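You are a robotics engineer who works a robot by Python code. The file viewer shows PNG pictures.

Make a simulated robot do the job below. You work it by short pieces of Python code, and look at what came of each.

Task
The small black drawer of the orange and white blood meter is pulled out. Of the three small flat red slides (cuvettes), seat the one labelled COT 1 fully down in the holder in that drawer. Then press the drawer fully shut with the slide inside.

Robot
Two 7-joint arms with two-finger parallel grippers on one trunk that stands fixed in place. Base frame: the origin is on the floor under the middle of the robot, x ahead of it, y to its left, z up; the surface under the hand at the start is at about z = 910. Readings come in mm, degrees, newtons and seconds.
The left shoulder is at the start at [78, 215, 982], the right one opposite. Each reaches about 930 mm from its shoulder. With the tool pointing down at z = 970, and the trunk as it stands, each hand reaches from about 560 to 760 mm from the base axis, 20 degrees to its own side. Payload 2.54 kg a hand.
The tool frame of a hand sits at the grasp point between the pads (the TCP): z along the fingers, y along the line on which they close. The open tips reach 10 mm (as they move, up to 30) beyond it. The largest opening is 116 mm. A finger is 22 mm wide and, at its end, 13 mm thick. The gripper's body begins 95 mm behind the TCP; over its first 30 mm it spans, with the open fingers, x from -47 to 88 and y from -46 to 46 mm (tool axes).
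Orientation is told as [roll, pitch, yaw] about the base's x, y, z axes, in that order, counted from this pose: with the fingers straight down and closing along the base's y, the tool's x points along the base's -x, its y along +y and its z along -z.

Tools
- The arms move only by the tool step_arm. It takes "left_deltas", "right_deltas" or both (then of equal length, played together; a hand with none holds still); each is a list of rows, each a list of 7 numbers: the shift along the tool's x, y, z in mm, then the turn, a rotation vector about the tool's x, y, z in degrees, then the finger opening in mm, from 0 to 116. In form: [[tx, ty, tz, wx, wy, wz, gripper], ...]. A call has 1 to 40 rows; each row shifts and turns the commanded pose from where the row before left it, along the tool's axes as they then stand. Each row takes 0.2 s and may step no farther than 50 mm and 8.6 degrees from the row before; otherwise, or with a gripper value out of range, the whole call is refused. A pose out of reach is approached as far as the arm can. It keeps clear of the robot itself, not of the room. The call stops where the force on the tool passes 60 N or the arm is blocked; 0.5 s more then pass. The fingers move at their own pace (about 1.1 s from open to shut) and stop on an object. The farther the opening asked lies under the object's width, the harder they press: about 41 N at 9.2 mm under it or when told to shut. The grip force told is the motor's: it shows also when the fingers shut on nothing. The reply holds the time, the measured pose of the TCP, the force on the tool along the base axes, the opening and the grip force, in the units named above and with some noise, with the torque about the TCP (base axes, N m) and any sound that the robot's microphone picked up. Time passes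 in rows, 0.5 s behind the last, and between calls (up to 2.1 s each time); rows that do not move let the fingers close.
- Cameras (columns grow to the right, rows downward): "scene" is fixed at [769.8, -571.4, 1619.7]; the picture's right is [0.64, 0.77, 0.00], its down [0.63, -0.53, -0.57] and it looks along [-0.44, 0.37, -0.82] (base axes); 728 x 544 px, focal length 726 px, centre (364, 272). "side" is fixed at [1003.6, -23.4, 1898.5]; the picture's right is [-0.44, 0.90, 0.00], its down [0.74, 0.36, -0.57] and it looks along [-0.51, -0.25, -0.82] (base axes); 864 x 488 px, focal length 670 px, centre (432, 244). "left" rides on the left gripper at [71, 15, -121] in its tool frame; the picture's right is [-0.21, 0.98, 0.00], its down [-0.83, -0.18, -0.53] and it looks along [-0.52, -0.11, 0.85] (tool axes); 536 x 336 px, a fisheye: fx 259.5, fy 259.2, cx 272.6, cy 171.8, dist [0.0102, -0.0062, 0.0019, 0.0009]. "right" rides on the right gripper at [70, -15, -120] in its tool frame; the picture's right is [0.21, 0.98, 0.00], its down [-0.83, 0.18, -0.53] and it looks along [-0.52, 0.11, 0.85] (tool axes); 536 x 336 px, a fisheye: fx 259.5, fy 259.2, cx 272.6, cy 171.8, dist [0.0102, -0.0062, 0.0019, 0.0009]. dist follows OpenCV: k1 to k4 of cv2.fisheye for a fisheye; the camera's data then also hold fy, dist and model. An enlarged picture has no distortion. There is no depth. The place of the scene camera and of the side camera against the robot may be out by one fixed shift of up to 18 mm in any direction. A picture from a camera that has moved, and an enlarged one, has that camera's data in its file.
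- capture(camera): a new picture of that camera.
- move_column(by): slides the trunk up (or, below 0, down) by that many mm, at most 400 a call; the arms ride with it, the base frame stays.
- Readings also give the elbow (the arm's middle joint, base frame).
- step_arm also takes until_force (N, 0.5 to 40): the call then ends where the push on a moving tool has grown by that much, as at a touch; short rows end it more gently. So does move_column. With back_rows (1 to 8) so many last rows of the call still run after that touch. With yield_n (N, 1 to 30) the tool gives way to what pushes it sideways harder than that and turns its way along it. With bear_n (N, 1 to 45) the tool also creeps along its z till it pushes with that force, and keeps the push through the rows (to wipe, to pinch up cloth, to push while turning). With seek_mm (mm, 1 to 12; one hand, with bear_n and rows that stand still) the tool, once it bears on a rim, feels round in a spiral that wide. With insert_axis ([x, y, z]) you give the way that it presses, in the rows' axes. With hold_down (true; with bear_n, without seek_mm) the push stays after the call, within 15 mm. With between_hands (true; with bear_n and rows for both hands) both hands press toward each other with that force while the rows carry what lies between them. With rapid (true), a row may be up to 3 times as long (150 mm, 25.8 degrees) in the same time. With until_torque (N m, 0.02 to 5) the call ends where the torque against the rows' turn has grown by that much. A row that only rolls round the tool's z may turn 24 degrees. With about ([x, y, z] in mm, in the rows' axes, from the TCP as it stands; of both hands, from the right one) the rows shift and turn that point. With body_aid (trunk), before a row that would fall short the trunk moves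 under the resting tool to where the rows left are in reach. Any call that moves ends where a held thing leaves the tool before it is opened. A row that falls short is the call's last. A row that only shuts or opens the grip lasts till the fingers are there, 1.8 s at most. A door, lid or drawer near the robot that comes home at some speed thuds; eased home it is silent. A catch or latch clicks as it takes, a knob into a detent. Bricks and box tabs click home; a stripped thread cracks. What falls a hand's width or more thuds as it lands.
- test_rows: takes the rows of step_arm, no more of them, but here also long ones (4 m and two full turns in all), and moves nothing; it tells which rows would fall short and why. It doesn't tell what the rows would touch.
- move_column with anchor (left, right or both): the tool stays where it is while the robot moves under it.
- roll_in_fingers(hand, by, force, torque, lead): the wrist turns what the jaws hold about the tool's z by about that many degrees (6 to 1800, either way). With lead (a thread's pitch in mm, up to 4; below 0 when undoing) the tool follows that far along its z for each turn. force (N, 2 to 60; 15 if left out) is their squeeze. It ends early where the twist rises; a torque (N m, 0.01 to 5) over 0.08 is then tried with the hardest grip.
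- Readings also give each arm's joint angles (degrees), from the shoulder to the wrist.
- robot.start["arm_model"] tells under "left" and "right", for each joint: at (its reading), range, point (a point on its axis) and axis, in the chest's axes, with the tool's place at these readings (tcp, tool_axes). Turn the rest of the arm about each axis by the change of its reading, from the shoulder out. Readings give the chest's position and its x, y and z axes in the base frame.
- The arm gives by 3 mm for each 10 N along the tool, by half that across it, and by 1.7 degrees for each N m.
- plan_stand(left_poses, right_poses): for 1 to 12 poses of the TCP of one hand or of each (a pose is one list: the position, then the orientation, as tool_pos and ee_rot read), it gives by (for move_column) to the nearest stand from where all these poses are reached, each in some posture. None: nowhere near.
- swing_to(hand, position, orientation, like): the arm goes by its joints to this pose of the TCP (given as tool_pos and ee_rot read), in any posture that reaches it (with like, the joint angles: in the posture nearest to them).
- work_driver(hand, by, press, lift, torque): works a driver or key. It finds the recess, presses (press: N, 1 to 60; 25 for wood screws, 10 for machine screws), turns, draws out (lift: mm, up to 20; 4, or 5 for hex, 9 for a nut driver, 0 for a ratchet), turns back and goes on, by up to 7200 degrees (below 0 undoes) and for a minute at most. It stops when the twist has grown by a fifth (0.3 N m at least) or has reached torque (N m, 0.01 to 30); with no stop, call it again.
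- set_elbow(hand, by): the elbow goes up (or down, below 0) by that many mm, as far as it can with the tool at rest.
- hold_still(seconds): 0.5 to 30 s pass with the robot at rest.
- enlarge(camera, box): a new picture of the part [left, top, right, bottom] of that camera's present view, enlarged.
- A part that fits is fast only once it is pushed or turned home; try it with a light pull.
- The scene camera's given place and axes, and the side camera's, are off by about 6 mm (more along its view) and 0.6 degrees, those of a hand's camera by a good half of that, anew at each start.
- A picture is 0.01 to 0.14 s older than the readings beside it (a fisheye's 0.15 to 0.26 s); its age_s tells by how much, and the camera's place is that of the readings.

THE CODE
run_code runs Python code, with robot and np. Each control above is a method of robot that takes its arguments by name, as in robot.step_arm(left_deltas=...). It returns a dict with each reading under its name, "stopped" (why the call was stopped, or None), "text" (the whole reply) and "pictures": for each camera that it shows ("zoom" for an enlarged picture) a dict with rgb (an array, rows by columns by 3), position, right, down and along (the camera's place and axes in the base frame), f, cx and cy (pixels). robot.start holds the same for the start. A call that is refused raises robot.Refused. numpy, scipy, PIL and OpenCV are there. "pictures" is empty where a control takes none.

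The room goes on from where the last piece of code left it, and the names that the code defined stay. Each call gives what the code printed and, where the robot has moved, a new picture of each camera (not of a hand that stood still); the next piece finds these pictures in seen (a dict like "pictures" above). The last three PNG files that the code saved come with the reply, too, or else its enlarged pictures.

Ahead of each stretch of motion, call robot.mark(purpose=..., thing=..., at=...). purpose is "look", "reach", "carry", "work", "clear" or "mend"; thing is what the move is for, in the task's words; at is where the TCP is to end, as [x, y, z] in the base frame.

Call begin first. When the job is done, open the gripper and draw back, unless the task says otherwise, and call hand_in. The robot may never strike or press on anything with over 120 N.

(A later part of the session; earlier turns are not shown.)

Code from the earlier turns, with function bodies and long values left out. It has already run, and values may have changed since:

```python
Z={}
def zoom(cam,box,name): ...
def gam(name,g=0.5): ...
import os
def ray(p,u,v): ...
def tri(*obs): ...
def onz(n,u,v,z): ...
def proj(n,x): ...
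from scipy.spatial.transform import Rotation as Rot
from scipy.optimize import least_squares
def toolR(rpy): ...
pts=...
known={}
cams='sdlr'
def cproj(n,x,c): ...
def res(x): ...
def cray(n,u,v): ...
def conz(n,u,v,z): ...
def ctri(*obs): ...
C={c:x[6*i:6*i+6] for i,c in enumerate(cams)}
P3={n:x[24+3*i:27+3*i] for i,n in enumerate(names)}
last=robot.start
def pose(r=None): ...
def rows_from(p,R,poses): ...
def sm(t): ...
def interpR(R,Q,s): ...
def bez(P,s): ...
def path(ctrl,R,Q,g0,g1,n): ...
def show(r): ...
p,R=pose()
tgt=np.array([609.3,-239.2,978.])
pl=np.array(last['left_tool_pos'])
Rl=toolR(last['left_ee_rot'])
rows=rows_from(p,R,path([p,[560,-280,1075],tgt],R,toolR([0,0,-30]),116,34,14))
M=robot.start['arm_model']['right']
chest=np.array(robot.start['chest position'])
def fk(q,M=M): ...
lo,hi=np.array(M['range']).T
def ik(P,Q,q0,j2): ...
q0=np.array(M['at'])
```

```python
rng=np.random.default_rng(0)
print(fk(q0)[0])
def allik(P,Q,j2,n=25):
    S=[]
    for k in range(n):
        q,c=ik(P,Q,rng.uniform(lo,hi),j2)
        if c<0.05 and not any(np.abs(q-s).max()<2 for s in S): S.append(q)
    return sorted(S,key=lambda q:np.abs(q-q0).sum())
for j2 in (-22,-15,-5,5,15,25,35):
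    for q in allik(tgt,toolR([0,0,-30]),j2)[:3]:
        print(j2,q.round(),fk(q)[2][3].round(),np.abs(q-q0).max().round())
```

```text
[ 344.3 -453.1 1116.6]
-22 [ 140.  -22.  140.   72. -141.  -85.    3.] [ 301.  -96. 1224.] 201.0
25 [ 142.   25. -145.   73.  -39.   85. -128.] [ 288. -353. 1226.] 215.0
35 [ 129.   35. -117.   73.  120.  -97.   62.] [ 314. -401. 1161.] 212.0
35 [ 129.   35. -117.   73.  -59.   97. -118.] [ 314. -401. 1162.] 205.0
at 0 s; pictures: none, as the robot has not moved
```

```python
def yawpath(ctrl,y0,y1,g0,g1,n):
    return [(bez(ctrl,sm(i/n)),toolR([0,0,y0+(y1-y0)*sm(i/n)]),g0+(g1-g0)*min(1,i/(0.7*n))) for i in range(1,n+1)]
G=np.array([609.3,-239.2,943]);T=np.array([589.8,-406.5,957])
for yaw in (-30,-24,-18,150):
  for ctrl in ([[560,-280,1075]],[[600,-420,1075]]):
    ps=yawpath([p,*ctrl,tgt],0,yaw,116,34,16)+yawpath([tgt,G],yaw,yaw,34,34,4)+yawpath([G,G+[0,0,70],T+[0,0,70],T+[0,0,35]],yaw,yaw-15,34,34,10)+yawpath([T+[0,0,35],T],yaw-15,yaw-15,34,34,4)
    print(yaw,ctrl,robot.test_rows(right_deltas=rows_from(p,R,ps))['text'])
for P,yaw in ((tgt,150),(G,150),(T,135)):
    for j2 in (-23,-21,-19,-17,-10,-5):
        q,c=ik(P,toolR([0,0,yaw]),np.array([140,-22,140,72,39,85,3.]),j2);print(P,j2,q.round(1),round(c,2))
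print('meter top',ctri(('d_dr',40,148),('l_dr',55,388)))
```

```text
-30 [[560, -280, 1075]] right hand would fall short: row 5, 6, 7, 8, 9, 10, 11, 12, 13, 14, 15 (row 5: the arm would meet the robot's body; short by 15.0 mm and 1.0 degrees; another posture of the arm reaches the last pose; with body_aid the robot looks for a place from which the rows are in reach)
-30 [[600, -420, 1075]] right hand would fall short: row 13, 14, 15, 16, 18, 19, 20, 21, 22 (row 13: the arm would meet the robot's body; short by 9.0 mm and 1.0 degrees; another posture of the arm reaches the last pose; with body_aid the robot looks for a place from which the rows are in reach)
-24 [[560, -280, 1075]] right hand would fall short: row 5, 6, 7, 8, 9, 10, 11, 12, 13, 14, 15 (row 5: the arm would meet the robot's body; short by 15.0 mm and 1.0 degrees; another posture of the arm reaches the last pose; with body_aid the robot looks for a place from which the rows are in reach)
-24 [[600, -420, 1075]] right hand would fall short: row 14, 15, 16, 21, 22 (row 14: the arm would meet the robot's body; short by 5.0 mm and 0.0 degrees; another posture of the arm reaches the last pose; with body_aid the robot looks for a place from which the rows are in reach)
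-18 [[560, -280, 1075]] right hand would fall short: row 5, 6, 7, 8, 9, 10, 11, 12, 13, 14, 15 (row 5: the arm would meet the robot's body; short by 15.0 mm and 1.0 degrees; another posture of the arm reaches the last pose; with body_aid the robot looks for a place from which the rows are in reach)
-18 [[600, -420, 1075]] every row is in reach
150 [[560, -280, 1075]] right hand would fall short: row 5, 6, 7, 8, 9, 10, 11, 12, 13, 14, 15, 16, 17, 18, 19, 20, 21, 22, 23, 24, 25 (row 5: the arm would meet the robot's body; short by 16.0 mm and 5.0 degrees; another posture of the arm reaches the last pose; with body_aid the robot looks for a place from which the rows are in reach)
150 [[600, -420, 1075]] every row is in reach
[ 609.3 -239.2  978. ] -23 [139.3 -23.  138.   72.6  41.1  86.3   1.9] 0.0
[ 609.3 -239.2  978. ] -21 [141.1 -21.  142.3  72.6  37.4  84.6   4. ] 0.0
[ 609.3 -239.2  978. ] -19 [142.6 -19.  146.3  72.6  33.8  83.1   6. ] 0.0
[ 609.3 -239.2  978. ] -17 [142.9 -18.6 147.   72.5  33.1  82.9   6.4] 1.27
[ 609.3 -239.2  978. ] -10 [142.7 -18.3 147.   72.1  33.   83.1   6.5] 35.83
[ 609.3 -239.2  978. ] -5 [142.6 -18.1 147.   71.9  33.   83.3   6.5] 89.41
[ 609.3 -239.2  943. ] -23 [138.7 -23.  141.1  76.4  40.6  80.9   1.6] 0.0
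[ 609.3 -239.2  943. ] -21 [140.3 -21.  145.   76.4  37.   79.3   3.6] 0.0
[ 609.3 -239.2  943. ] -19 [141.1 -19.9 147.   76.4  35.1  78.5   4.7] 0.39
[ 609.3 -239.2  943. ] -17 [141.1 -19.8 147.   76.3  35.1  78.6   4.8] 4.05
[ 609.3 -239.2  943. ] -10 [140.9 -19.5 147.   76.   35.   78.8   4.8] 47.17
[ 609.3 -239.2  943. ] -5 [140.9 -19.3 147.   75.8  35.   78.9   4.8] 106.83
[ 589.8 -406.5  957. ] -23 [112.4 -16.1  90.   71.4  71.3 102.3 -12.3] 24.84
[ 589.8 -406.5  957. ] -21 [112.4 -16.   90.   71.2  71.3 102.4 -12.3] 13.0
[ 589.8 -406.5  957. ] -19 [112.4 -15.9  90.   71.1  71.3 102.5 -12.2] 4.96
[ 589.8 -406.5  957. ] -17 [112.4 -15.8  90.   70.9  71.3 102.5 -12.2] 0.72
[ 589.8 -406.5  957. ] -10 [131.9 -10.  123.5  70.8  43.4  85.4  -1.2] 0.0
[ 589.8 -406.5  957. ] -5 [138.   -5.  135.6  70.8  31.5  80.4   5.3] 0.0
meter top (array([ 607.64, -488.11,  961.52]), array([1.5, 1.5]))
at 0 s; pictures: scene, side
```

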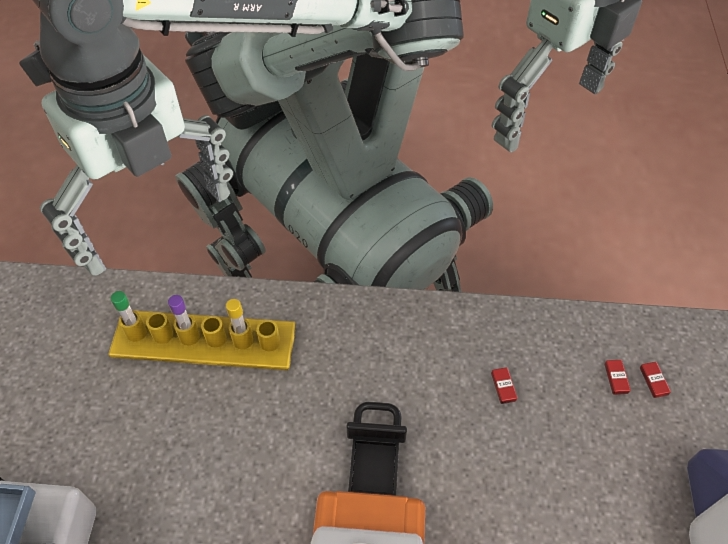

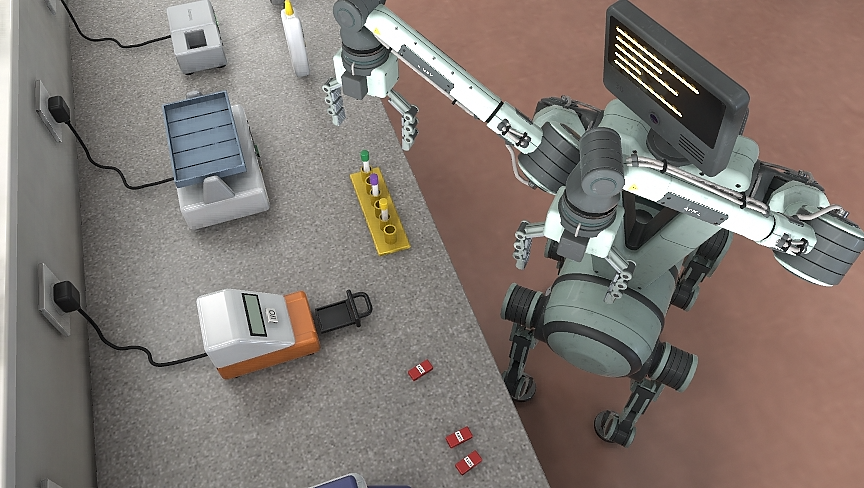

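```python
def trap(t,a=0.18):
    v=1/(1-a)
    return v*t*t/(2*a) if t<a else (1-v*(1-t)**2/(2*a) if t>1-a else v*(t-a/2))
def yawpath(ctrl,y0,y1,g0,g1,n,f=trap):
    return [(bez(ctrl,f(i/n)),toolR([0,0,y0+(y1-y0)*f(i/n)]),g0+(g1-g0)*min(1,i/(0.7*n))) for i in range(1,n+1)]
tgt=np.array([609.3,-239.2,972.])
rows=rows_from(p,R,yawpath([p,[600,-420,1090],tgt],0,150,116,32,22))
t=robot.test_rows(right_deltas=rows)['text'];print(t)
if 'every row' in t:
    robot.mark(purpose='reach',thing='red slide COT 1',at=[609.3,-239.2,943])
    last=robot.step_arm(right_deltas=rows);print(last['text'])
```

```text
every row is in reach
t: 4.7
left_tool_pos: [476.3, -75.7, 1116.0]
left_ee_rot: [-0.1, -0.1, 0.0]
left_wrist_force: [-0.1, -0.6, 0.8]
left_moment: [-0.01, 0.01, 0.0]
left_opening: 116.1
left_gripper_force: 0.1
left_joint angles: [128.7, 1.3, -82.3, 60.4, 122.1, -114.2, 69.0]
left_elbow: [350.5, 202.7, 1204.2]
right_tool_pos: [611.8, -237.2, 973.4]
right_ee_rot: [0.2, -0.1, 149.9]
right_wrist_force: [-0.1, -0.4, 0.9]
right_moment: [-0.01, 0.04, 0.0]
right_opening: 33.5
right_gripper_force: 0.2
right_joint angles: [139.6, -22.3, 140.3, 72.5, 39.3, 84.9, 3.3]
right_elbow: [301.1, -92.9, 1222.5]
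right joints allow a turn about the tool's z of: [0.0, -170.0]
trunk travel left (down, up): [-218.0, 71.0]
chest position: [48.1, 0.1, 981.0]
chest axes: [[1.0, 0.0, 0.0], [0.0, 1.0, -0.0001], [0.0, 0.0001, 1.0]]
at 5 s; pictures: scene, right, side
```

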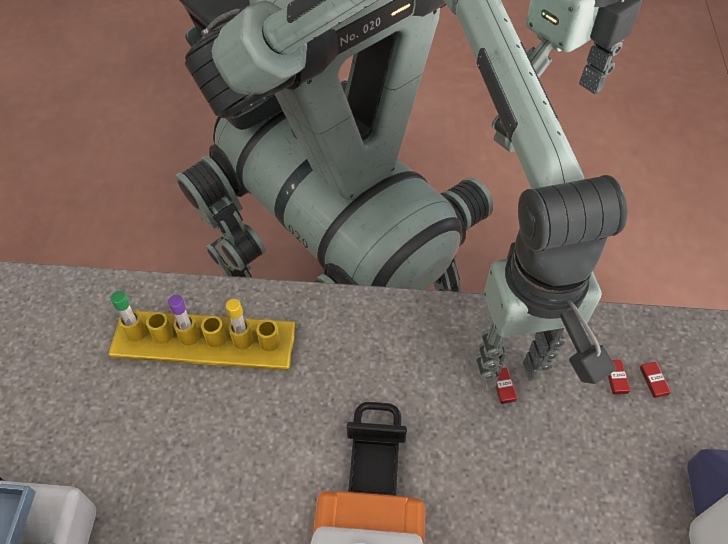

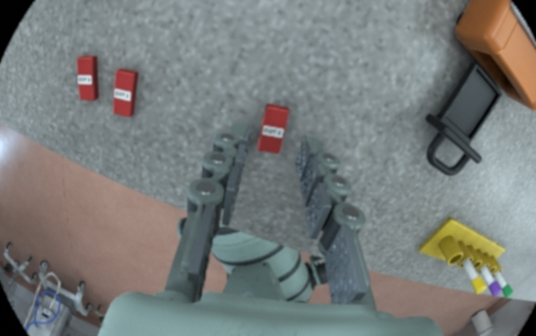

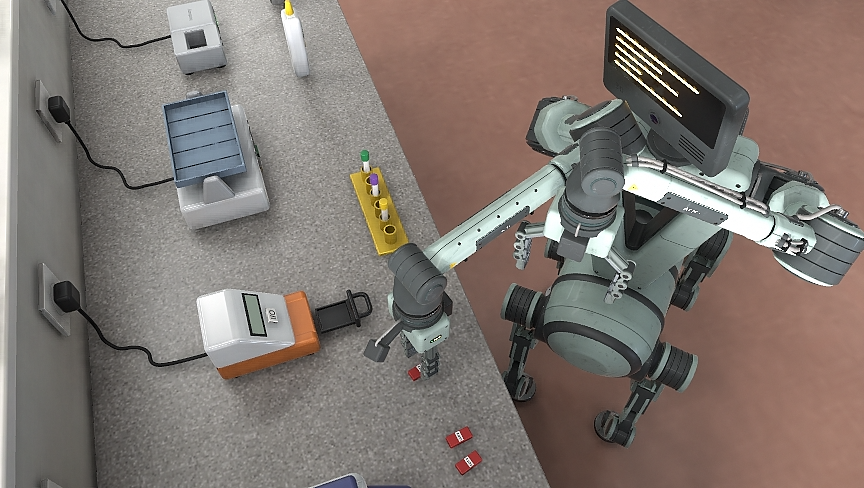

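```python
r=robot.capture(camera='right');print({k:v for k,v in r.items() if k!='pictures'})
zoom('right',[222,80,326,184],'r2_a')
zoom('scene',[465,325,575,410],'s2_a')
zoom('side',[385,330,465,390],'d2_a')
```

```text
{'stopped': None, 'text': 'taken', 'taken': ''}
r2_a (536, 536, 3) {'position': array([ 679.6, -258.4, 1092.4]), 'right': array([-0.3 , -0.95,  0.01]), 'down': array([-0.8 ,  0.26,  0.53]), 'along': array([-0.51,  0.16, -0.85]), 'f': 1264.3, 'cx': 260.3, 'cy': 474.6, 'age_s': 0.199}
s2_a (544, 728, 3) {'position': array([ 769.8, -571.4, 1619.7]), 'right': array([0.64, 0.77, 0.  ]), 'down': array([ 0.63, -0.53, -0.57]), 'along': array([-0.44,  0.37, -0.82]), 'f': 4646.9, 'cx': -634.4, 'cy': -339.2, 'age_s': 0.11}
d2_a (488, 864, 3) {'position': array([1003.6,  -23.4, 1898.5]), 'right': array([-0.44,  0.9 ,  0.  ]), 'down': array([ 0.74,  0.36, -0.57]), 'along': array([-0.51, -0.25, -0.82]), 'f': 5452.5, 'cx': 488.9, 'cy': -699.5, 'age_s': 0.121}
at 5 s; pictures: r2_a.png, s2_a.png, d2_a.png
```

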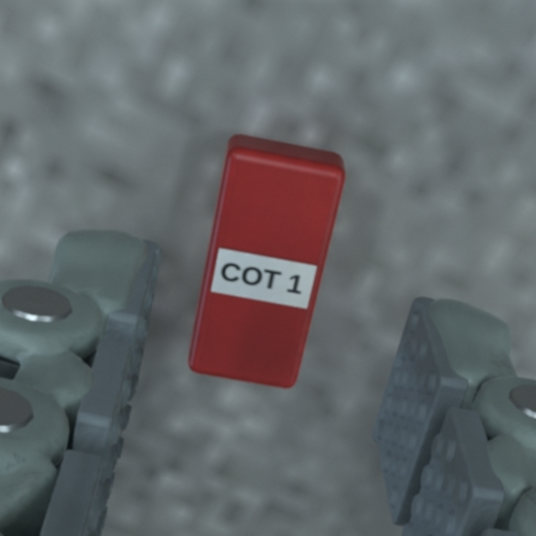

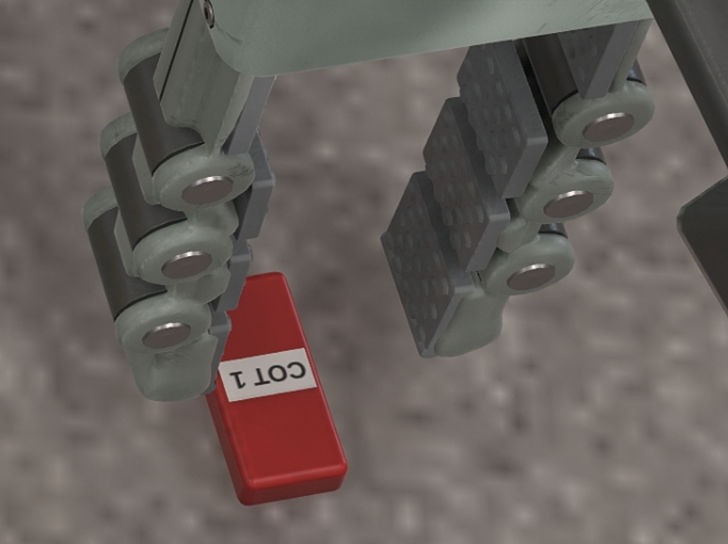

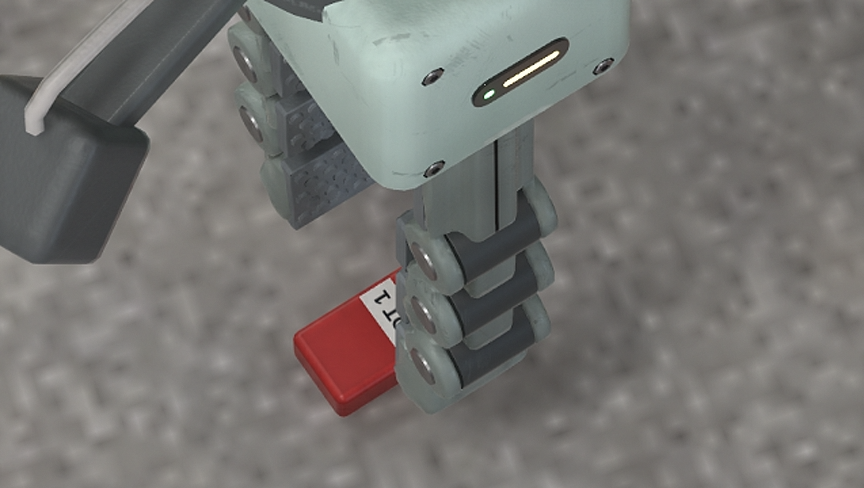

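```python
zoom('left',[150,165,230,245],'l2_a')
zoom('right',[410,50,520,185],'r2_dr'); gam('r2_dr'); os.remove('r2_dr.png')
zoom('right',[65,45,150,125],'r2_bc')
```

```text
l2_a (536, 536, 3) {'position': array([ 404.7,  -59.9, 1238.4]), 'right': array([ 0.21,  0.98, -0.  ]), 'down': array([ 0.83, -0.18,  0.53]), 'along': array([ 0.52, -0.12, -0.85]), 'f': 1491.4, 'cx': 783.1, 'cy': 55.0, 'age_s': 0.185}
r2_dr (536, 536, 3) {'position': array([ 679.6, -258.4, 1092.4]), 'right': array([-0.3 , -0.95,  0.01]), 'down': array([-0.8 ,  0.26,  0.53]), 'along': array([-0.51,  0.16, -0.85]), 'f': 537.4, 'cx': -314.0, 'cy': 457.2, 'age_s': 0.199}
r2_bc (536, 536, 3) {'position': array([ 679.6, -258.4, 1092.4]), 'right': array([-0.3 , -0.95,  0.01]), 'down': array([-0.8 ,  0.26,  0.53]), 'along': array([-0.51,  0.16, -0.85]), 'f': 846.9, 'cx': 972.6, 'cy': 648.7, 'age_s': 0.199}
at 5 s; pictures: l2_a.png, r2_dr_g.png, r2_bc.png
```

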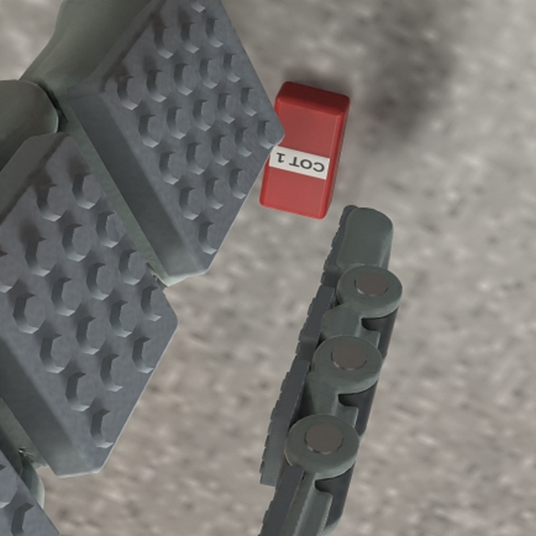

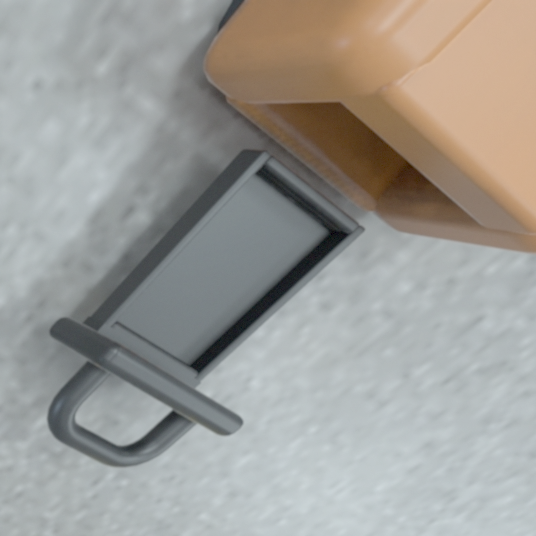

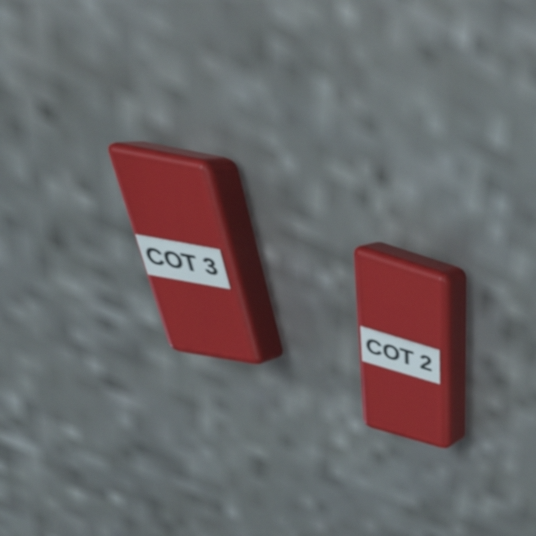

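```python
def camB(p):
    B=np.array([p['right'],p['down'],p['along']]).T
    U,_,V=np.linalg.svd(B);return U@V
def campose(n,c):
    p=Z[n];B=camB(p)
    return p['position']+B@c[:3],B@Rot.from_rotvec(np.radians(c[3:])).as_matrix()
def cproj(n,x,c=None):
    if c is None:c=C[n[0]]
    p=Z[n];o,B=campose(n,c);q=B.T@(x-o)
    return np.array([p['cx']+p['f']*q[0]/q[2],p['cy']+p['f']*q[1]/q[2]]),q[2]/p['f']
def cray(n,u,v):
    p=Z[n];o,B=campose(n,C[n[0]]);d=B@[(u-p['cx'])/p['f'],(v-p['cy'])/p['f'],1]
    return o,d/np.linalg.norm(d)
pts['lab1']+=[('r2_a',307,309)];pts['lab2']+=[('r2_a',210,292)];pts['lab3']+=[('r2_a',219,248)];pts['lab4']+=[('r2_a',317,265)]
pts['tA+']=[('s2_a',214,391),('d2_a',297,229),('r2_a',416,298)]
pts['tB+']=[('s2_a',421,357),('r2_a',160,245)]
pts['tB-']=[('s2_a',381,238),('l2_a',345,207)]
pts['pinB']=[('s2_a',531,276),('d2_a',421,366),('r2_a',36,302)]
pts['rimF2']+=[('r2_dr',113,323)];pts['rimR2']+=[('r2_dr',264,163)];pts['rimR1']+=[('r2_dr',349,233)];pts['rimF1']+=[('r2_dr',197,373)]
names=list(pts)
def bundle():
    global C,P3,names
    names=list(pts)
    x0=np.concatenate([np.zeros(24)]+[known[n] if n in known else tri(*pts[n])[0] for n in names])
    s=least_squares(res,x0);x=s.x
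    C={c:x[6*i:6*i+6] for i,c in enumerate(cams)}
    P3={n:x[24+3*i:27+3*i] for i,n in enumerate(names)}
    print(s.cost,C)
bundle()
p,R=pose()
for n in names:
    if n not in known: print(n,P3[n],'tool',R.T@(P3[n]-p))
print('slide bottom corner',ctri(('s_a',473,421),('d_a',359,381)),'top',ctri(('s_a',483,391),('d_a',357,356)))
zt=np.mean([P3['lab%d'%i][2] for i in (1,2,3,4)])
for u,v in ((227,147),(346,167),(295,389),(188,370)): print(R.T@(conz('r2_a',u,v,zt-0.5)-p))
# finger outline in the plane tool x=+10
def onplane(n,u,v,P0,N):
    o,d=cray(n,u,v);return o+d*((P0-o)@N)/(d@N)
for u,v in ((421,357),(435,355),(450,356),(470,351),(492,342),(501,331),(503,300)):
    print('outline',R.T@(onplane('s2_a',u,v,P3['tB+']-R[:,0]*0.7,R[:,0])-p))
```

```text
76.04934541374638 {'s': array([ 0.71,  0.82, -1.83, -0.22,  0.22, -0.06]), 'd': array([ -2.96, -12.8 ,  -0.61,  -0.16,   0.04,  -0.13]), 'l': array([-1.3 ,  1.87,  2.71, -0.22,  0.08,  0.36]), 'r': array([-1.96, -1.6 , -5.51, -0.47,  0.2 ,  0.27])}
lab1 [ 602.6  -241.19  920.61] tool [-5.86  7.88 52.83]
lab2 [ 609.94 -228.13  920.54] tool [-6.06 -7.1  52.84]
lab3 [ 616.22 -231.68  920.75] tool [ 1.15 -7.18 52.63]
lab4 [ 608.8  -244.73  920.53] tool [ 1.27  7.84 52.89]
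pl1 [ 547.49 -399.88  948.33] tool [ 25.99 172.91  25.63]
pl2 [ 586.54 -360.4   948.82] tool [ 39.97 119.17  24.93]
rimF1 [ 559.53 -399.85  931.84] tool [ 36.42 166.78  42.08]
rimF2 [ 587.26 -371.38  931.57] tool [ 46.14 128.24  42.2 ]
rimR1 [ 594.55 -435.12  930.33] tool [ 84.41 179.73  43.55]
rimR2 [ 622.73 -407.31  930.22] tool [ 94.85 141.54  43.51]
flF1 [ 560.22 -400.72  925.65] tool [ 37.46 167.17  48.27]
tA+ [ 611.31 -256.86  945.17] tool [ 9.48 17.15 28.28]
tB+ [ 629.66 -228.95  948.84] tool [ 11.35 -16.18  24.48]
tB- [ 609.71 -216.78  945.25] tool [-12.   -16.71  28.11]
pinB [ 635.97 -217.6   971.31] tool [ 11.09 -29.09   1.97]
slide bottom corner (array([ 629.3 , -238.28,  911.7 ]), array([0.15, 0.15])) top (array([ 629.15, -238.39,  919.6 ]), array([0.04, 0.04]))
[15.9  -9.03 53.23]
[16.59  8.23 53.29]
[-20.24   9.29  53.36]
[-20.38  -7.95  53.3 ]
outline [ 10.65 -16.74  26.14]
outline [ 10.65 -19.09  26.24]
outline [ 10.65 -21.86  27.57]
outline [ 10.65 -25.05  26.88]
outline [ 10.65 -28.27  24.77]
outline [ 10.65 -28.97  21.09]
outline [ 10.65 -26.77   9.48]
at 5 s; pictures: none, as the robot has not moved
```

```python
def key(n):
    k=n.split('_')[0]
    return k if k[0]=='r' else k[0]
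def cproj(n,x,c=None):
    if c is None:c=C[key(n)]
    p=Z[n];o,B=campose(n,c);q=B.T@(x-o)
    return np.array([p['cx']+p['f']*q[0]/q[2],p['cy']+p['f']*q[1]/q[2]]),q[2]/p['f']
def cray(n,u,v):
    p=Z[n];o,B=campose(n,C[key(n)]);d=B@[(u-p['cx'])/p['f'],(v-p['cy'])/p['f'],1]
    return o,d/np.linalg.norm(d)
cams=['s','d','l','r','r2']
def res(x):
    r=[]
    C={c:x[6*i:6*i+6] for i,c in enumerate(cams)}
    for c in cams:
        r+=list(C[c][:3]/(10 if c in 'sd' else 3))+list(C[c][3:]/(0.5 if c in 'sd' else 0.35))
        if len(c)>1: r+=list((C[c]-C['r'])/[2,2,2,.3,.3,.3])
    for i,n in enumerate(names):
        X=x[6*len(cams)+3*i:][:3]
        if n in known: r+=list((X-known[n])/1.5)
        for im,u,v in pts[n]:
            uv,s=cproj(im,X,C[key(im)]); r+=list((uv-[u,v])*s/(0.2 if n[:3] in('lab','pin') else 0.6))
    return np.array(r)
def bundle():
    global C,P3,names
    names=list(pts);k=6*len(cams)
    x0=np.concatenate([np.zeros(k)]+[known[n] if n in known else tri(*pts[n])[0] for n in names])
    s=least_squares(res,x0,loss='soft_l1');x=s.x
    C={c:x[6*i:6*i+6] for i,c in enumerate(cams)}
    P3={n:x[k+3*i:k+3+3*i] for i,n in enumerate(names)}
    print(s.cost,C)
pts['pinB2']=[('s2_a',570,203),('d2_a',421,314),('r2_a',-3,407)][:2]
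pts['pinB3']=[('s2_a',609,126),('d2_a',423,260)]
pts['pinA2']=[('s2_a',186,264),('d2_a',249,124)]
pts['pinA3']=[('s2_a',208,189),('d2_a',243,67)]
bundle()
for n in names:
    print(n,P3[n],'tool',R.T@(P3[n]-p),[ (im,round(float(np.linalg.norm(cproj(im,P3[n])[0]-[u,v])*cproj(im,P3[n])[1]),1)) for im,u,v in pts[n]])
```

```text
125.82217190572962 {'s': array([-0.15,  5.52, -1.32,  0.08,  0.17,  0.22]), 'd': array([-10.79, -11.39,  -1.51,  -0.04,   0.41,  -0.09]), 'l': array([-1.06,  2.25,  3.44,  0.11, -0.21,  0.25]), 'r': array([-2.91, -0.42, -7.19, -0.15, -0.05, -0.16]), 'r2': array([ 0.15, -0.92, -4.07, -0.04,  0.12,  0.87])}
lab1 [ 601.5  -243.05  918.65] tool [-5.88 10.04 54.79] [('s_a', 0.1), ('d_a', 0.1), ('r_a', 0.2), ('r2_a', 0.1)]
lab2 [ 608.89 -230.01  918.47] tool [-6.03 -4.95 54.93] [('s_a', 0.1), ('d_a', 0.1), ('l_a', 0.0), ('r_a', 0.1), ('r2_a', 0.1)]
lab3 [ 615.17 -233.59  918.69] tool [ 1.2  -5.01 54.69] [('s_a', 0.2), ('d_a', 0.1), ('l_a', 0.1), ('r_a', 0.2), ('r2_a', 0.0)]
lab4 [ 607.71 -246.66  918.63] tool [ 1.3  10.04 54.81] [('s_a', 0.2), ('d_a', 0.1), ('l_a', 0.1), ('r_a', 0.1), ('r2_a', 0.2)]
pl1 [ 546.46 -401.83  947.92] tool [ 26.08 175.11  26.04] [('s_dr', 0.6), ('d_dr', 0.2), ('r_dr', 0.4), ('l_dr', 0.3)]
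pl2 [ 585.54 -362.37  947.96] tool [ 40.1  121.37  25.8 ] [('s_dr', 0.5), ('d_dr', 0.2), ('r_dr', 0.6), ('l_dr', 0.6)]
rimF1 [ 557.74 -401.52  930.92] tool [ 35.71 169.13  43.01] [('s_tr', 0.2), ('d_tr', 0.4), ('r2_dr', 0.9)]
rimF2 [ 585.7  -373.26  930.53] tool [ 45.73 130.65  43.25] [('s_tr', 0.2), ('d_tr', 0.3), ('r2_dr', 0.5)]
rimR1 [ 593.06 -437.12  929.99] tool [ 84.13 182.21  43.9 ] [('s_tr', 0.7), ('d_tr', 0.0), ('r_dr', 1.9), ('l_dr', 0.2), ('r2_dr', 0.4)]
rimR2 [ 621.3  -409.3   929.93] tool [ 94.6  143.97  43.81] [('s_tr', 0.1), ('d_tr', 0.3), ('r_dr', 0.4), ('r2_dr', 0.1)]
flF1 [ 558.73 -402.54  924.36] tool [ 37.09 169.49  49.56] [('s_tr', 0.3), ('d_tr', 0.3)]
Rf-+ [ 355.34 -511.3  1106.81] tool [ -84.64  366.22 -131.98] [('d_rf', 0.1), ('s_rf', 0.2), ('r_f2', 0.2)]
Rf-- [ 333.11 -511.24 1106.96] tool [-103.91  377.32 -132.06] [('d_rf', 0.1), ('r_f2', 0.1)]
Rf++ [ 355.11 -394.45 1106.78] tool [-143.45  265.24 -132.2 ] [('d_rf', 0.2), ('s_rf', 0.3), ('r_f1', 0.3)]
Rf+- [ 333.25 -395.05 1106.45] tool [-162.05  276.72 -131.8 ] [('s_rf', 0.7), ('r_f1', 0.5)]
Lf++ [ 486.17  -17.   1107.17] tool [-219.35 -127.03 -133.83] [('s_lf', 0.2), ('l_f1', 0.1)]
Lf+- [ 464.2   -16.72 1106.89] tool [-238.51 -116.26 -133.48] [('s_lf', 0.2), ('l_f1', 0.1)]
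Lf-+ [ 487.01 -134.44 1106.01] tool [-159.73  -25.86 -132.42] [('l_a', 0.1)]
Lf-- [ 464.56 -134.35 1105.88] tool [-179.19  -14.68 -132.21] [('l_a', 0.1)]
tA+ [ 610.31 -258.79  943.56] tool [ 9.59 19.32 29.89] [('s2_a', 0.5), ('d2_a', 0.4), ('r2_a', 0.7)]
tB+ [ 628.73 -230.92  946.88] tool [ 11.54 -14.02  26.46] [('s2_a', 0.1), ('r2_a', 0.1)]
tB- [ 608.79 -218.64  943.17] tool [-11.86 -14.65  30.2 ] [('s2_a', 0.8), ('l2_a', 0.6)]
pinB [ 635.39 -219.5   969.86] tool [ 11.54 -27.16   3.42] [('s2_a', 0.2), ('d2_a', 0.1), ('r2_a', 0.9)]
pinB2 [ 636.17 -219.03  994.6 ] tool [ 11.93 -27.87 -21.32] [('s2_a', 0.1), ('d2_a', 0.1)]
pinB3 [ 636.49 -218.45 1018.45] tool [ 11.88 -28.44 -45.17] [('s2_a', 0.3), ('d2_a', 0.3)]
pinA2 [ 607.72 -268.72  976.15] tool [12.27 29.32 -2.67] [('s2_a', 8.6), ('d2_a', 0.5)]
pinA3 [ 607.88 -269.1   999.81] tool [ 12.56  29.66 -26.33] [('s2_a', 9.1), ('d2_a', 0.5)]
at 5 s; pictures: none, as the robot has not moved
```

```python
pts['pinA2']=[('s2_a',186,264),('d2_a',243,67)]
pts['pinA1']=[('s2_a',165,335),('d2_a',249,124)]
del pts['pinA3']
bundle()
for n in names:
    if n not in known: print(n,P3[n],'tool',R.T@(P3[n]-p),[ (im,round(float(np.linalg.norm(cproj(im,P3[n])[0]-[u,v])*cproj(im,P3[n])[1]),1)) for im,u,v in pts[n]])
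zt=np.mean([P3['lab%d'%i][2] for i in (1,2,3,4)])
print('slide bottom corner',ctri(('s_a',473,421),('d_a',359,381)),'top',ctri(('s_a',483,391),('d_a',357,356)))
# table height by texture correlation between scene and side
import cv2
zoom('scene',[420,320,490,390],'s_tab');zoom('side',[385,290,475,350],'d_tab');os.remove('s_tab.png');os.remove('d_tab.png')
def warp(n,c,z,h=14,st=0.4):
    g=np.arange(-h,h,st);X,Y=np.meshgrid(g+c[0],g+c[1]);Pw=np.stack([X,Y,0*X+z],-1)
    pp=Z[n];o,B=campose(n,C[key(n)]);q=(Pw-o)@B
    return cv2.remap(pp['rgb'].mean(2).astype(np.float32),(pp['cx']+pp['f']*q[...,0]/q[...,2]).astype(np.float32),(pp['cy']+pp['f']*q[...,1]/q[...,2]).astype(np.float32),cv2.INTER_LINEAR)
for c in ([609,-239],):
    sc=[]
    for z in np.arange(904,916,0.5):
        a=warp('s_a',c,z,28);b=warp('d_a',c,z,28)
        g=np.arange(-28,28,0.4);X,Y=np.meshgrid(g,g);m=(np.abs(X*.5+Y*.866)>16)&(a>10)&(b>10)
        sc.append((round(float(np.corrcoef(a[m],b[m])[0,1]),3),float(z)))
    print(sorted(sc)[-4:])
```

```text
34.09413439896809 {'s': array([-1.41,  4.74, -1.62,  0.02,  0.27,  0.22]), 'd': array([-9.68, -9.54, -2.15,  0.05,  0.35, -0.09]), 'l': array([-1.01,  2.23,  3.26,  0.1 , -0.19,  0.27]), 'r': array([-3.07, -0.46, -7.35, -0.14, -0.03, -0.14]), 'r2': array([ 0.03, -1.1 , -4.1 , -0.03,  0.12,  0.88])}
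lab1 [ 601.68 -242.99  918.45] tool [-5.76  9.89 54.99] [('s_a', 0.1), ('d_a', 0.0), ('r_a', 0.2), ('r2_a', 0.1)]
lab2 [ 609.08 -229.94  918.27] tool [-5.9  -5.11 55.12] [('s_a', 0.1), ('d_a', 0.1), ('l_a', 0.0), ('r_a', 0.1), ('r2_a', 0.1)]
lab3 [ 615.36 -233.52  918.5 ] tool [ 1.33 -5.17 54.88] [('s_a', 0.2), ('d_a', 0.1), ('l_a', 0.1), ('r_a', 0.2), ('r2_a', 0.0)]
lab4 [ 607.89 -246.6   918.43] tool [ 1.43  9.9  55.  ] [('s_a', 0.2), ('d_a', 0.1), ('l_a', 0.1), ('r_a', 0.1), ('r2_a', 0.2)]
pl1 [ 546.55 -401.92  947.71] tool [ 26.2  175.14  26.26] [('s_dr', 0.6), ('d_dr', 0.3), ('r_dr', 0.4), ('l_dr', 0.3)]
pl2 [ 585.66 -362.43  947.74] tool [ 40.23 121.37  26.01] [('s_dr', 0.6), ('d_dr', 0.1), ('r_dr', 0.6), ('l_dr', 0.6)]
rimF1 [ 557.79 -401.62  930.67] tool [ 35.8  169.19  43.26] [('s_tr', 0.3), ('d_tr', 0.3), ('r2_dr', 0.9)]
rimF2 [ 585.78 -373.34  930.27] tool [ 45.84 130.68  43.51] [('s_tr', 0.2), ('d_tr', 0.2), ('r2_dr', 0.5)]
rimR1 [ 593.17 -437.25  929.74] tool [ 84.29 182.26  44.15] [('s_tr', 0.5), ('d_tr', 0.0), ('r_dr', 1.9), ('l_dr', 0.1), ('r2_dr', 0.4)]
rimR2 [ 621.41 -409.4   929.71] tool [ 94.75 144.    44.03] [('s_tr', 0.1), ('d_tr', 0.3), ('r_dr', 0.4), ('r2_dr', 0.1)]
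flF1 [ 558.81 -402.66  924.19] tool [ 37.22 169.55  49.74] [('s_tr', 0.3), ('d_tr', 0.3)]
tA+ [ 610.44 -258.72  943.27] tool [ 9.67 19.19 30.18] [('s2_a', 0.5), ('d2_a', 0.4), ('r2_a', 0.7)]
tB+ [ 628.88 -230.83  946.65] tool [ 11.63 -14.18  26.68] [('s2_a', 0.1), ('r2_a', 0.1)]
tB- [ 608.95 -218.56  943.02] tool [-11.76 -14.8   30.35] [('s2_a', 0.8), ('l2_a', 0.6)]
pinB [ 635.54 -219.34  969.54] tool [ 11.59 -27.37   3.74] [('s2_a', 0.2), ('d2_a', 0.1), ('r2_a', 0.9)]
pinB2 [ 636.28 -218.84  994.21] tool [ 11.93 -28.08 -20.93] [('s2_a', 0.0), ('d2_a', 0.0)]
pinB3 [ 636.56 -218.27 1018.  ] tool [ 11.85 -28.64 -44.72] [('s2_a', 0.2), ('d2_a', 0.1)]
pinA2 [ 605.83 -270.41  993.45] tool [ 11.46  31.8  -19.96] [('s2_a', 0.2), ('d2_a', 0.2)]
pinA1 [ 605.78 -270.08  969.66] tool [11.28 31.45  3.83] [('s2_a', 0.1), ('d2_a', 0.1)]
slide bottom corner (array([ 628.39, -240.19,  909.5 ]), array([0.14, 0.14])) top (array([ 628.29, -240.31,  917.42]), array([0.03, 0.03]))
s_tab (544, 728, 3) {'position': array([ 769.8, -571.4, 1619.7]), 'right': array([0.64, 0.77, 0.  ]), 'down': array([ 0.63, -0.53, -0.57]), 'along': array([-0.44,  0.37, -0.82]), 'f': 5642.7, 'cx': -343.2, 'cy': -373.0, 'age_s': 0.11}
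d_tab (488, 864, 3) {'position': array([1003.6,  -23.4, 1898.5]), 'right': array([-0.44,  0.9 ,  0.  ]), 'down': array([ 0.74,  0.36, -0.57]), 'along': array([-0.51, -0.25, -0.82]), 'f': 5452.5, 'cx': 448.3, 'cy': -374.1, 'age_s': 0.121}
[(0.865, 910.0), (0.886, 908.5), (0.9, 909.5), (0.914, 909.0)]
at 5 s; pictures: 048_zoom.png, 049_zoom.png
```

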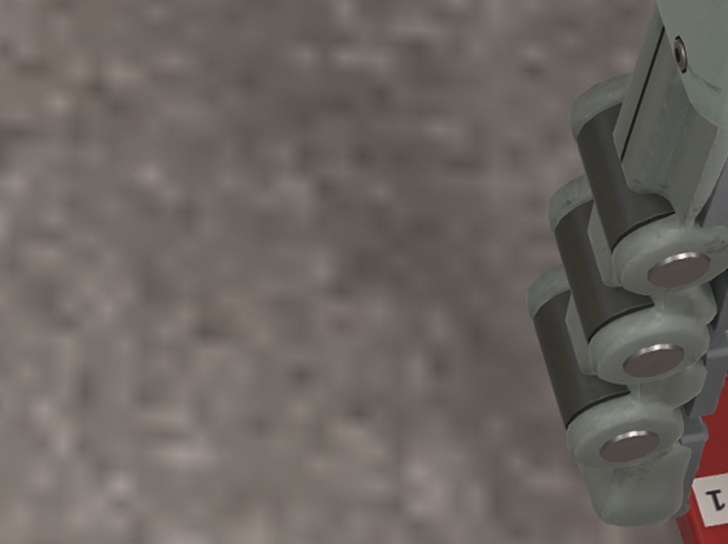

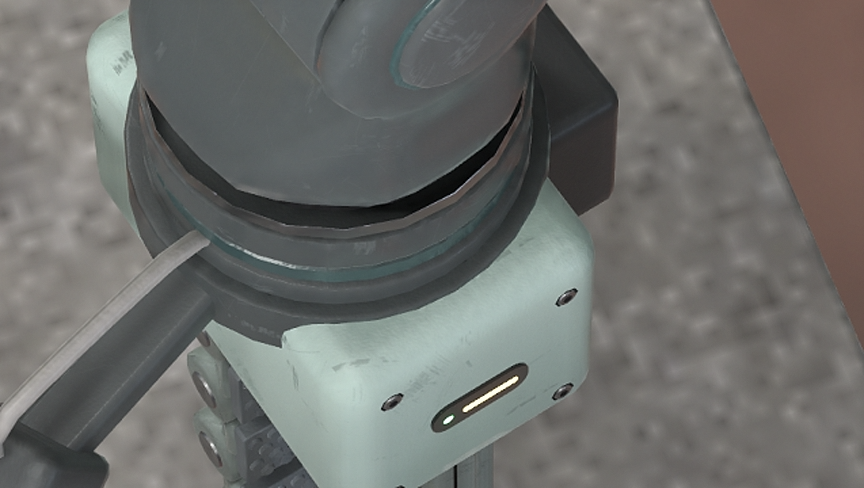

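```python
def lin(d,n,g0,g1=None,w=(0,0,0)):
    g1=g0 if g1 is None else g1
    return [[*map(float,np.array(d)*(sm(i/n)-sm((i-1)/n))),*map(float,np.array(w)*(sm(i/n)-sm((i-1)/n))),float(g0+(g1-g0)*i/n)] for i in range(1,n+1)]
robot.mark(purpose='reach',thing='red slide COT 1',at=[609,-238,943])
last=robot.step_arm(right_deltas=lin([-1.5,0.4,29.8],6,32,28),until_force=8);show(last)
zoom('right',[222,90,326,194],'r3_a')
zoom('scene',[460,335,560,415],'s3_a')
zoom('side',[385,335,465,395],'d3_a')
```

```text
{'stopped': None, 't': 6.5, 'right_tool_pos': [609.0, -239.4, 943.1], 'right_ee_rot': [-0.2, 0.1, 149.8], 'right_wrist_force': [-0.7, 0.1, 0.1], 'right_moment': [0.02, -0.05, 0.0], 'right_opening': 27.3, 'right_gripper_force': 0.0, 'right_joint angles': [139.7, -22.2, 143.0, 76.8, 39.1, 79.9, 2.5], 'right_elbow': [301.1, -92.9, 1222.5], "right joints allow a turn about the tool's z of": [0.0, -170.0]}
r3_a (536, 536, 3) {'position': array([ 676.8, -260.9, 1063.3]), 'right': array([-0.3 , -0.95, -0.  ]), 'down': array([-0.81,  0.26,  0.53]), 'along': array([-0.51,  0.16, -0.85]), 'f': 1276.3, 'cx': 260.2, 'cy': 423.6, 'age_s': 0.191}
s3_a (544, 728, 3) {'position': array([ 769.8, -571.4, 1619.7]), 'right': array([0.64, 0.77, 0.  ]), 'down': array([ 0.63, -0.53, -0.57]), 'along': array([-0.44,  0.37, -0.82]), 'f': 4937.4, 'cx': -628.8, 'cy': -428.4, 'age_s': 0.068}
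d3_a (488, 864, 3) {'position': array([1003.6,  -23.4, 1898.5]), 'right': array([-0.44,  0.9 ,  0.  ]), 'down': array([ 0.74,  0.36, -0.57]), 'along': array([-0.51, -0.25, -0.82]), 'f': 5452.5, 'cx': 488.9, 'cy': -740.1, 'age_s': 0.079}
at 7 s; pictures: scene, right, side, r3_a.png, s3_a.png, d3_a.png
```

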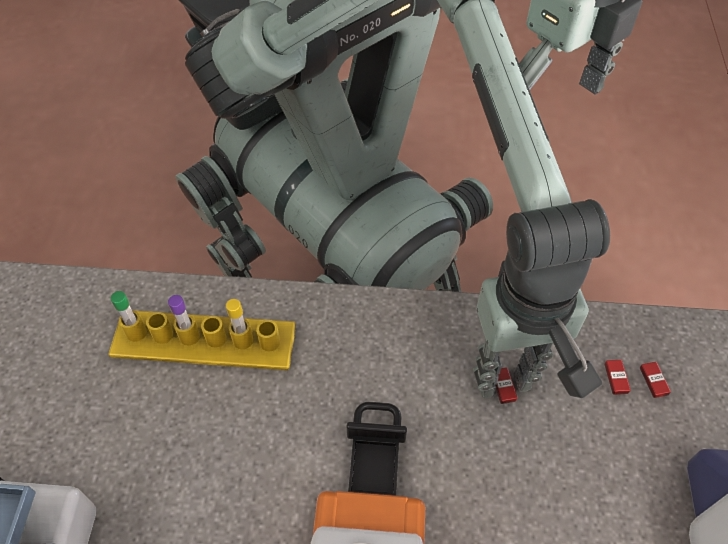

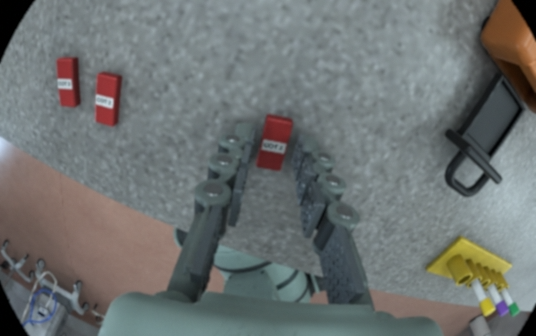

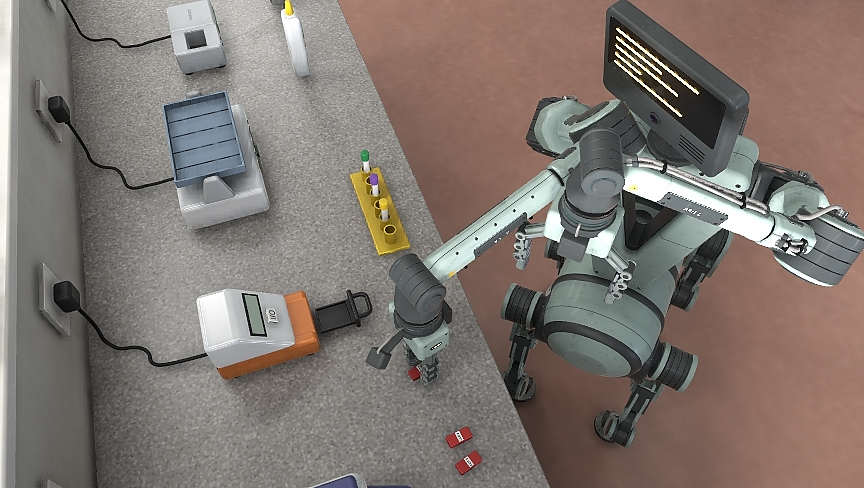

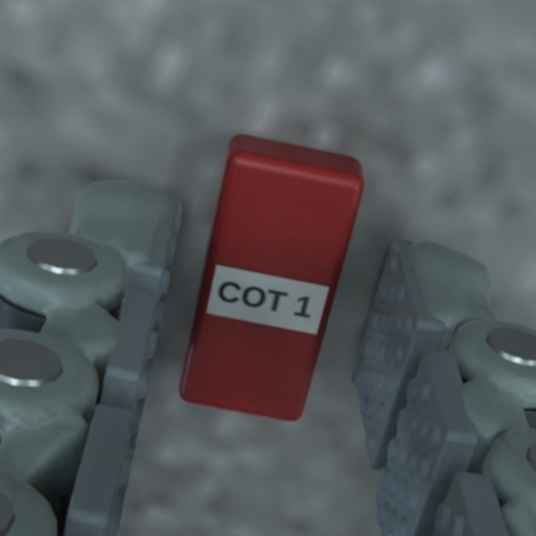

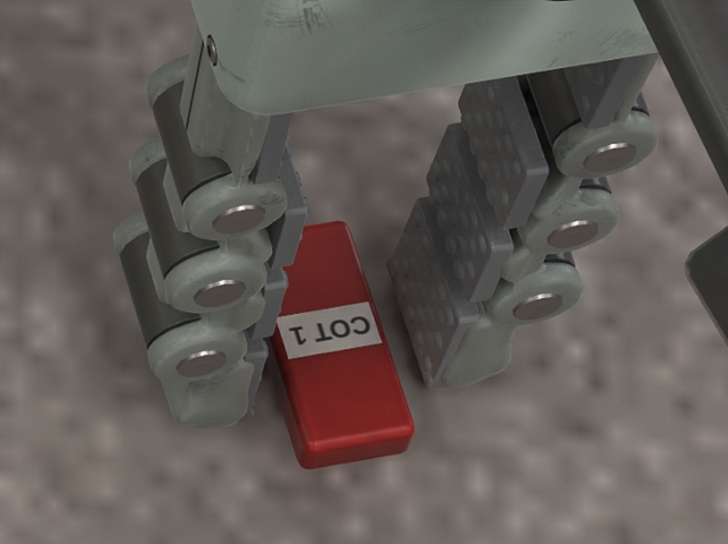

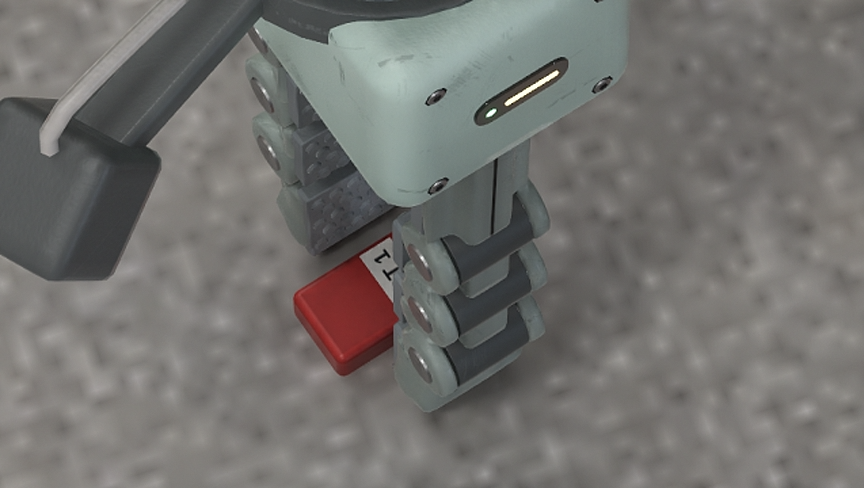

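```python
a=ctri(('s3_a',200,364),('d3_a',267,147));b=ctri(('s3_a',539,307),('d3_a',418,364));print(a,b,(a[0]+b[0])/2)
tipz=(a[0][2]+b[0][2])/2-26.4;print('tip z',tipz,ctri(('s3_a',252,416),('d3_a',315,252)))
if 911.5<tipz<914.6:
    last=robot.step_arm(right_deltas=[[0,0,0,0,0,0,11.5]]);show(last)
    zoom('right',[222,90,326,194],'r4_a')
    zoom('scene',[460,335,560,415],'s4_a')
```

```text
(array([ 604.78, -267.99,  941.17]), array([0.44, 0.44])) (array([ 631.73, -222.  ,  940.9 ]), array([0.07, 0.07])) [ 618.26 -244.99  941.03]
tip z 914.6345496936011 (array([ 609.49, -255.84,  913.89]), array([0.42, 0.42]))
at 7 s; pictures: none, as the robot has not moved
```

```python
last=robot.step_arm(right_deltas=[[0,0,1.0,0,0,0,11.5],[0,0,0,0,0,0,11.5],[0,0,0,0,0,0,11.5]]);show(last)
zoom('right',[222,90,326,194],'r4_a')
zoom('scene',[460,335,560,415],'s4_a')
zoom('side',[385,335,465,395],'d4_a')
```

```text
{'stopped': None, 't': 8.1, 'right_tool_pos': [610.4, -239.3, 942.2], 'right_ee_rot': [-0.2, 0.1, 149.8], 'right_wrist_force': [-0.4, 0.1, 0.8], 'right_mean force': [-0.3, -0.13, 0.03], 'right_moment': [0.0, 0.03, 0.02], 'right_opening': 18.0, 'right_gripper_force': 23.5, 'right_joint angles': [140.1, -21.3, 144.6, 76.7, 37.7, 79.1, 3.4], 'right_elbow': [296.6, -101.0, 1225.7], "right joints allow a turn about the tool's z of": [0.0, -170.0]}
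r4_a (536, 536, 3) {'position': array([ 676.8, -260.7, 1061.1]), 'right': array([-0.31, -0.95, -0.  ]), 'down': array([-0.81,  0.26,  0.53]), 'along': array([-0.51,  0.16, -0.85]), 'f': 1276.3, 'cx': 260.2, 'cy': 423.6, 'age_s': 0.195}
s4_a (544, 728, 3) {'position': array([ 769.8, -571.4, 1619.7]), 'right': array([0.64, 0.77, 0.  ]), 'down': array([ 0.63, -0.53, -0.57]), 'along': array([-0.44,  0.37, -0.82]), 'f': 4937.4, 'cx': -628.8, 'cy': -428.4, 'age_s': 0.073}
d4_a (488, 864, 3) {'position': array([1003.6,  -23.4, 1898.5]), 'right': array([-0.44,  0.9 ,  0.  ]), 'down': array([ 0.74,  0.36, -0.57]), 'along': array([-0.51, -0.25, -0.82]), 'f': 5452.5, 'cx': 488.9, 'cy': -740.1, 'age_s': 0.084}
at 8 s; pictures: scene, right, side, r4_a.png, s4_a.png, d4_a.png
```

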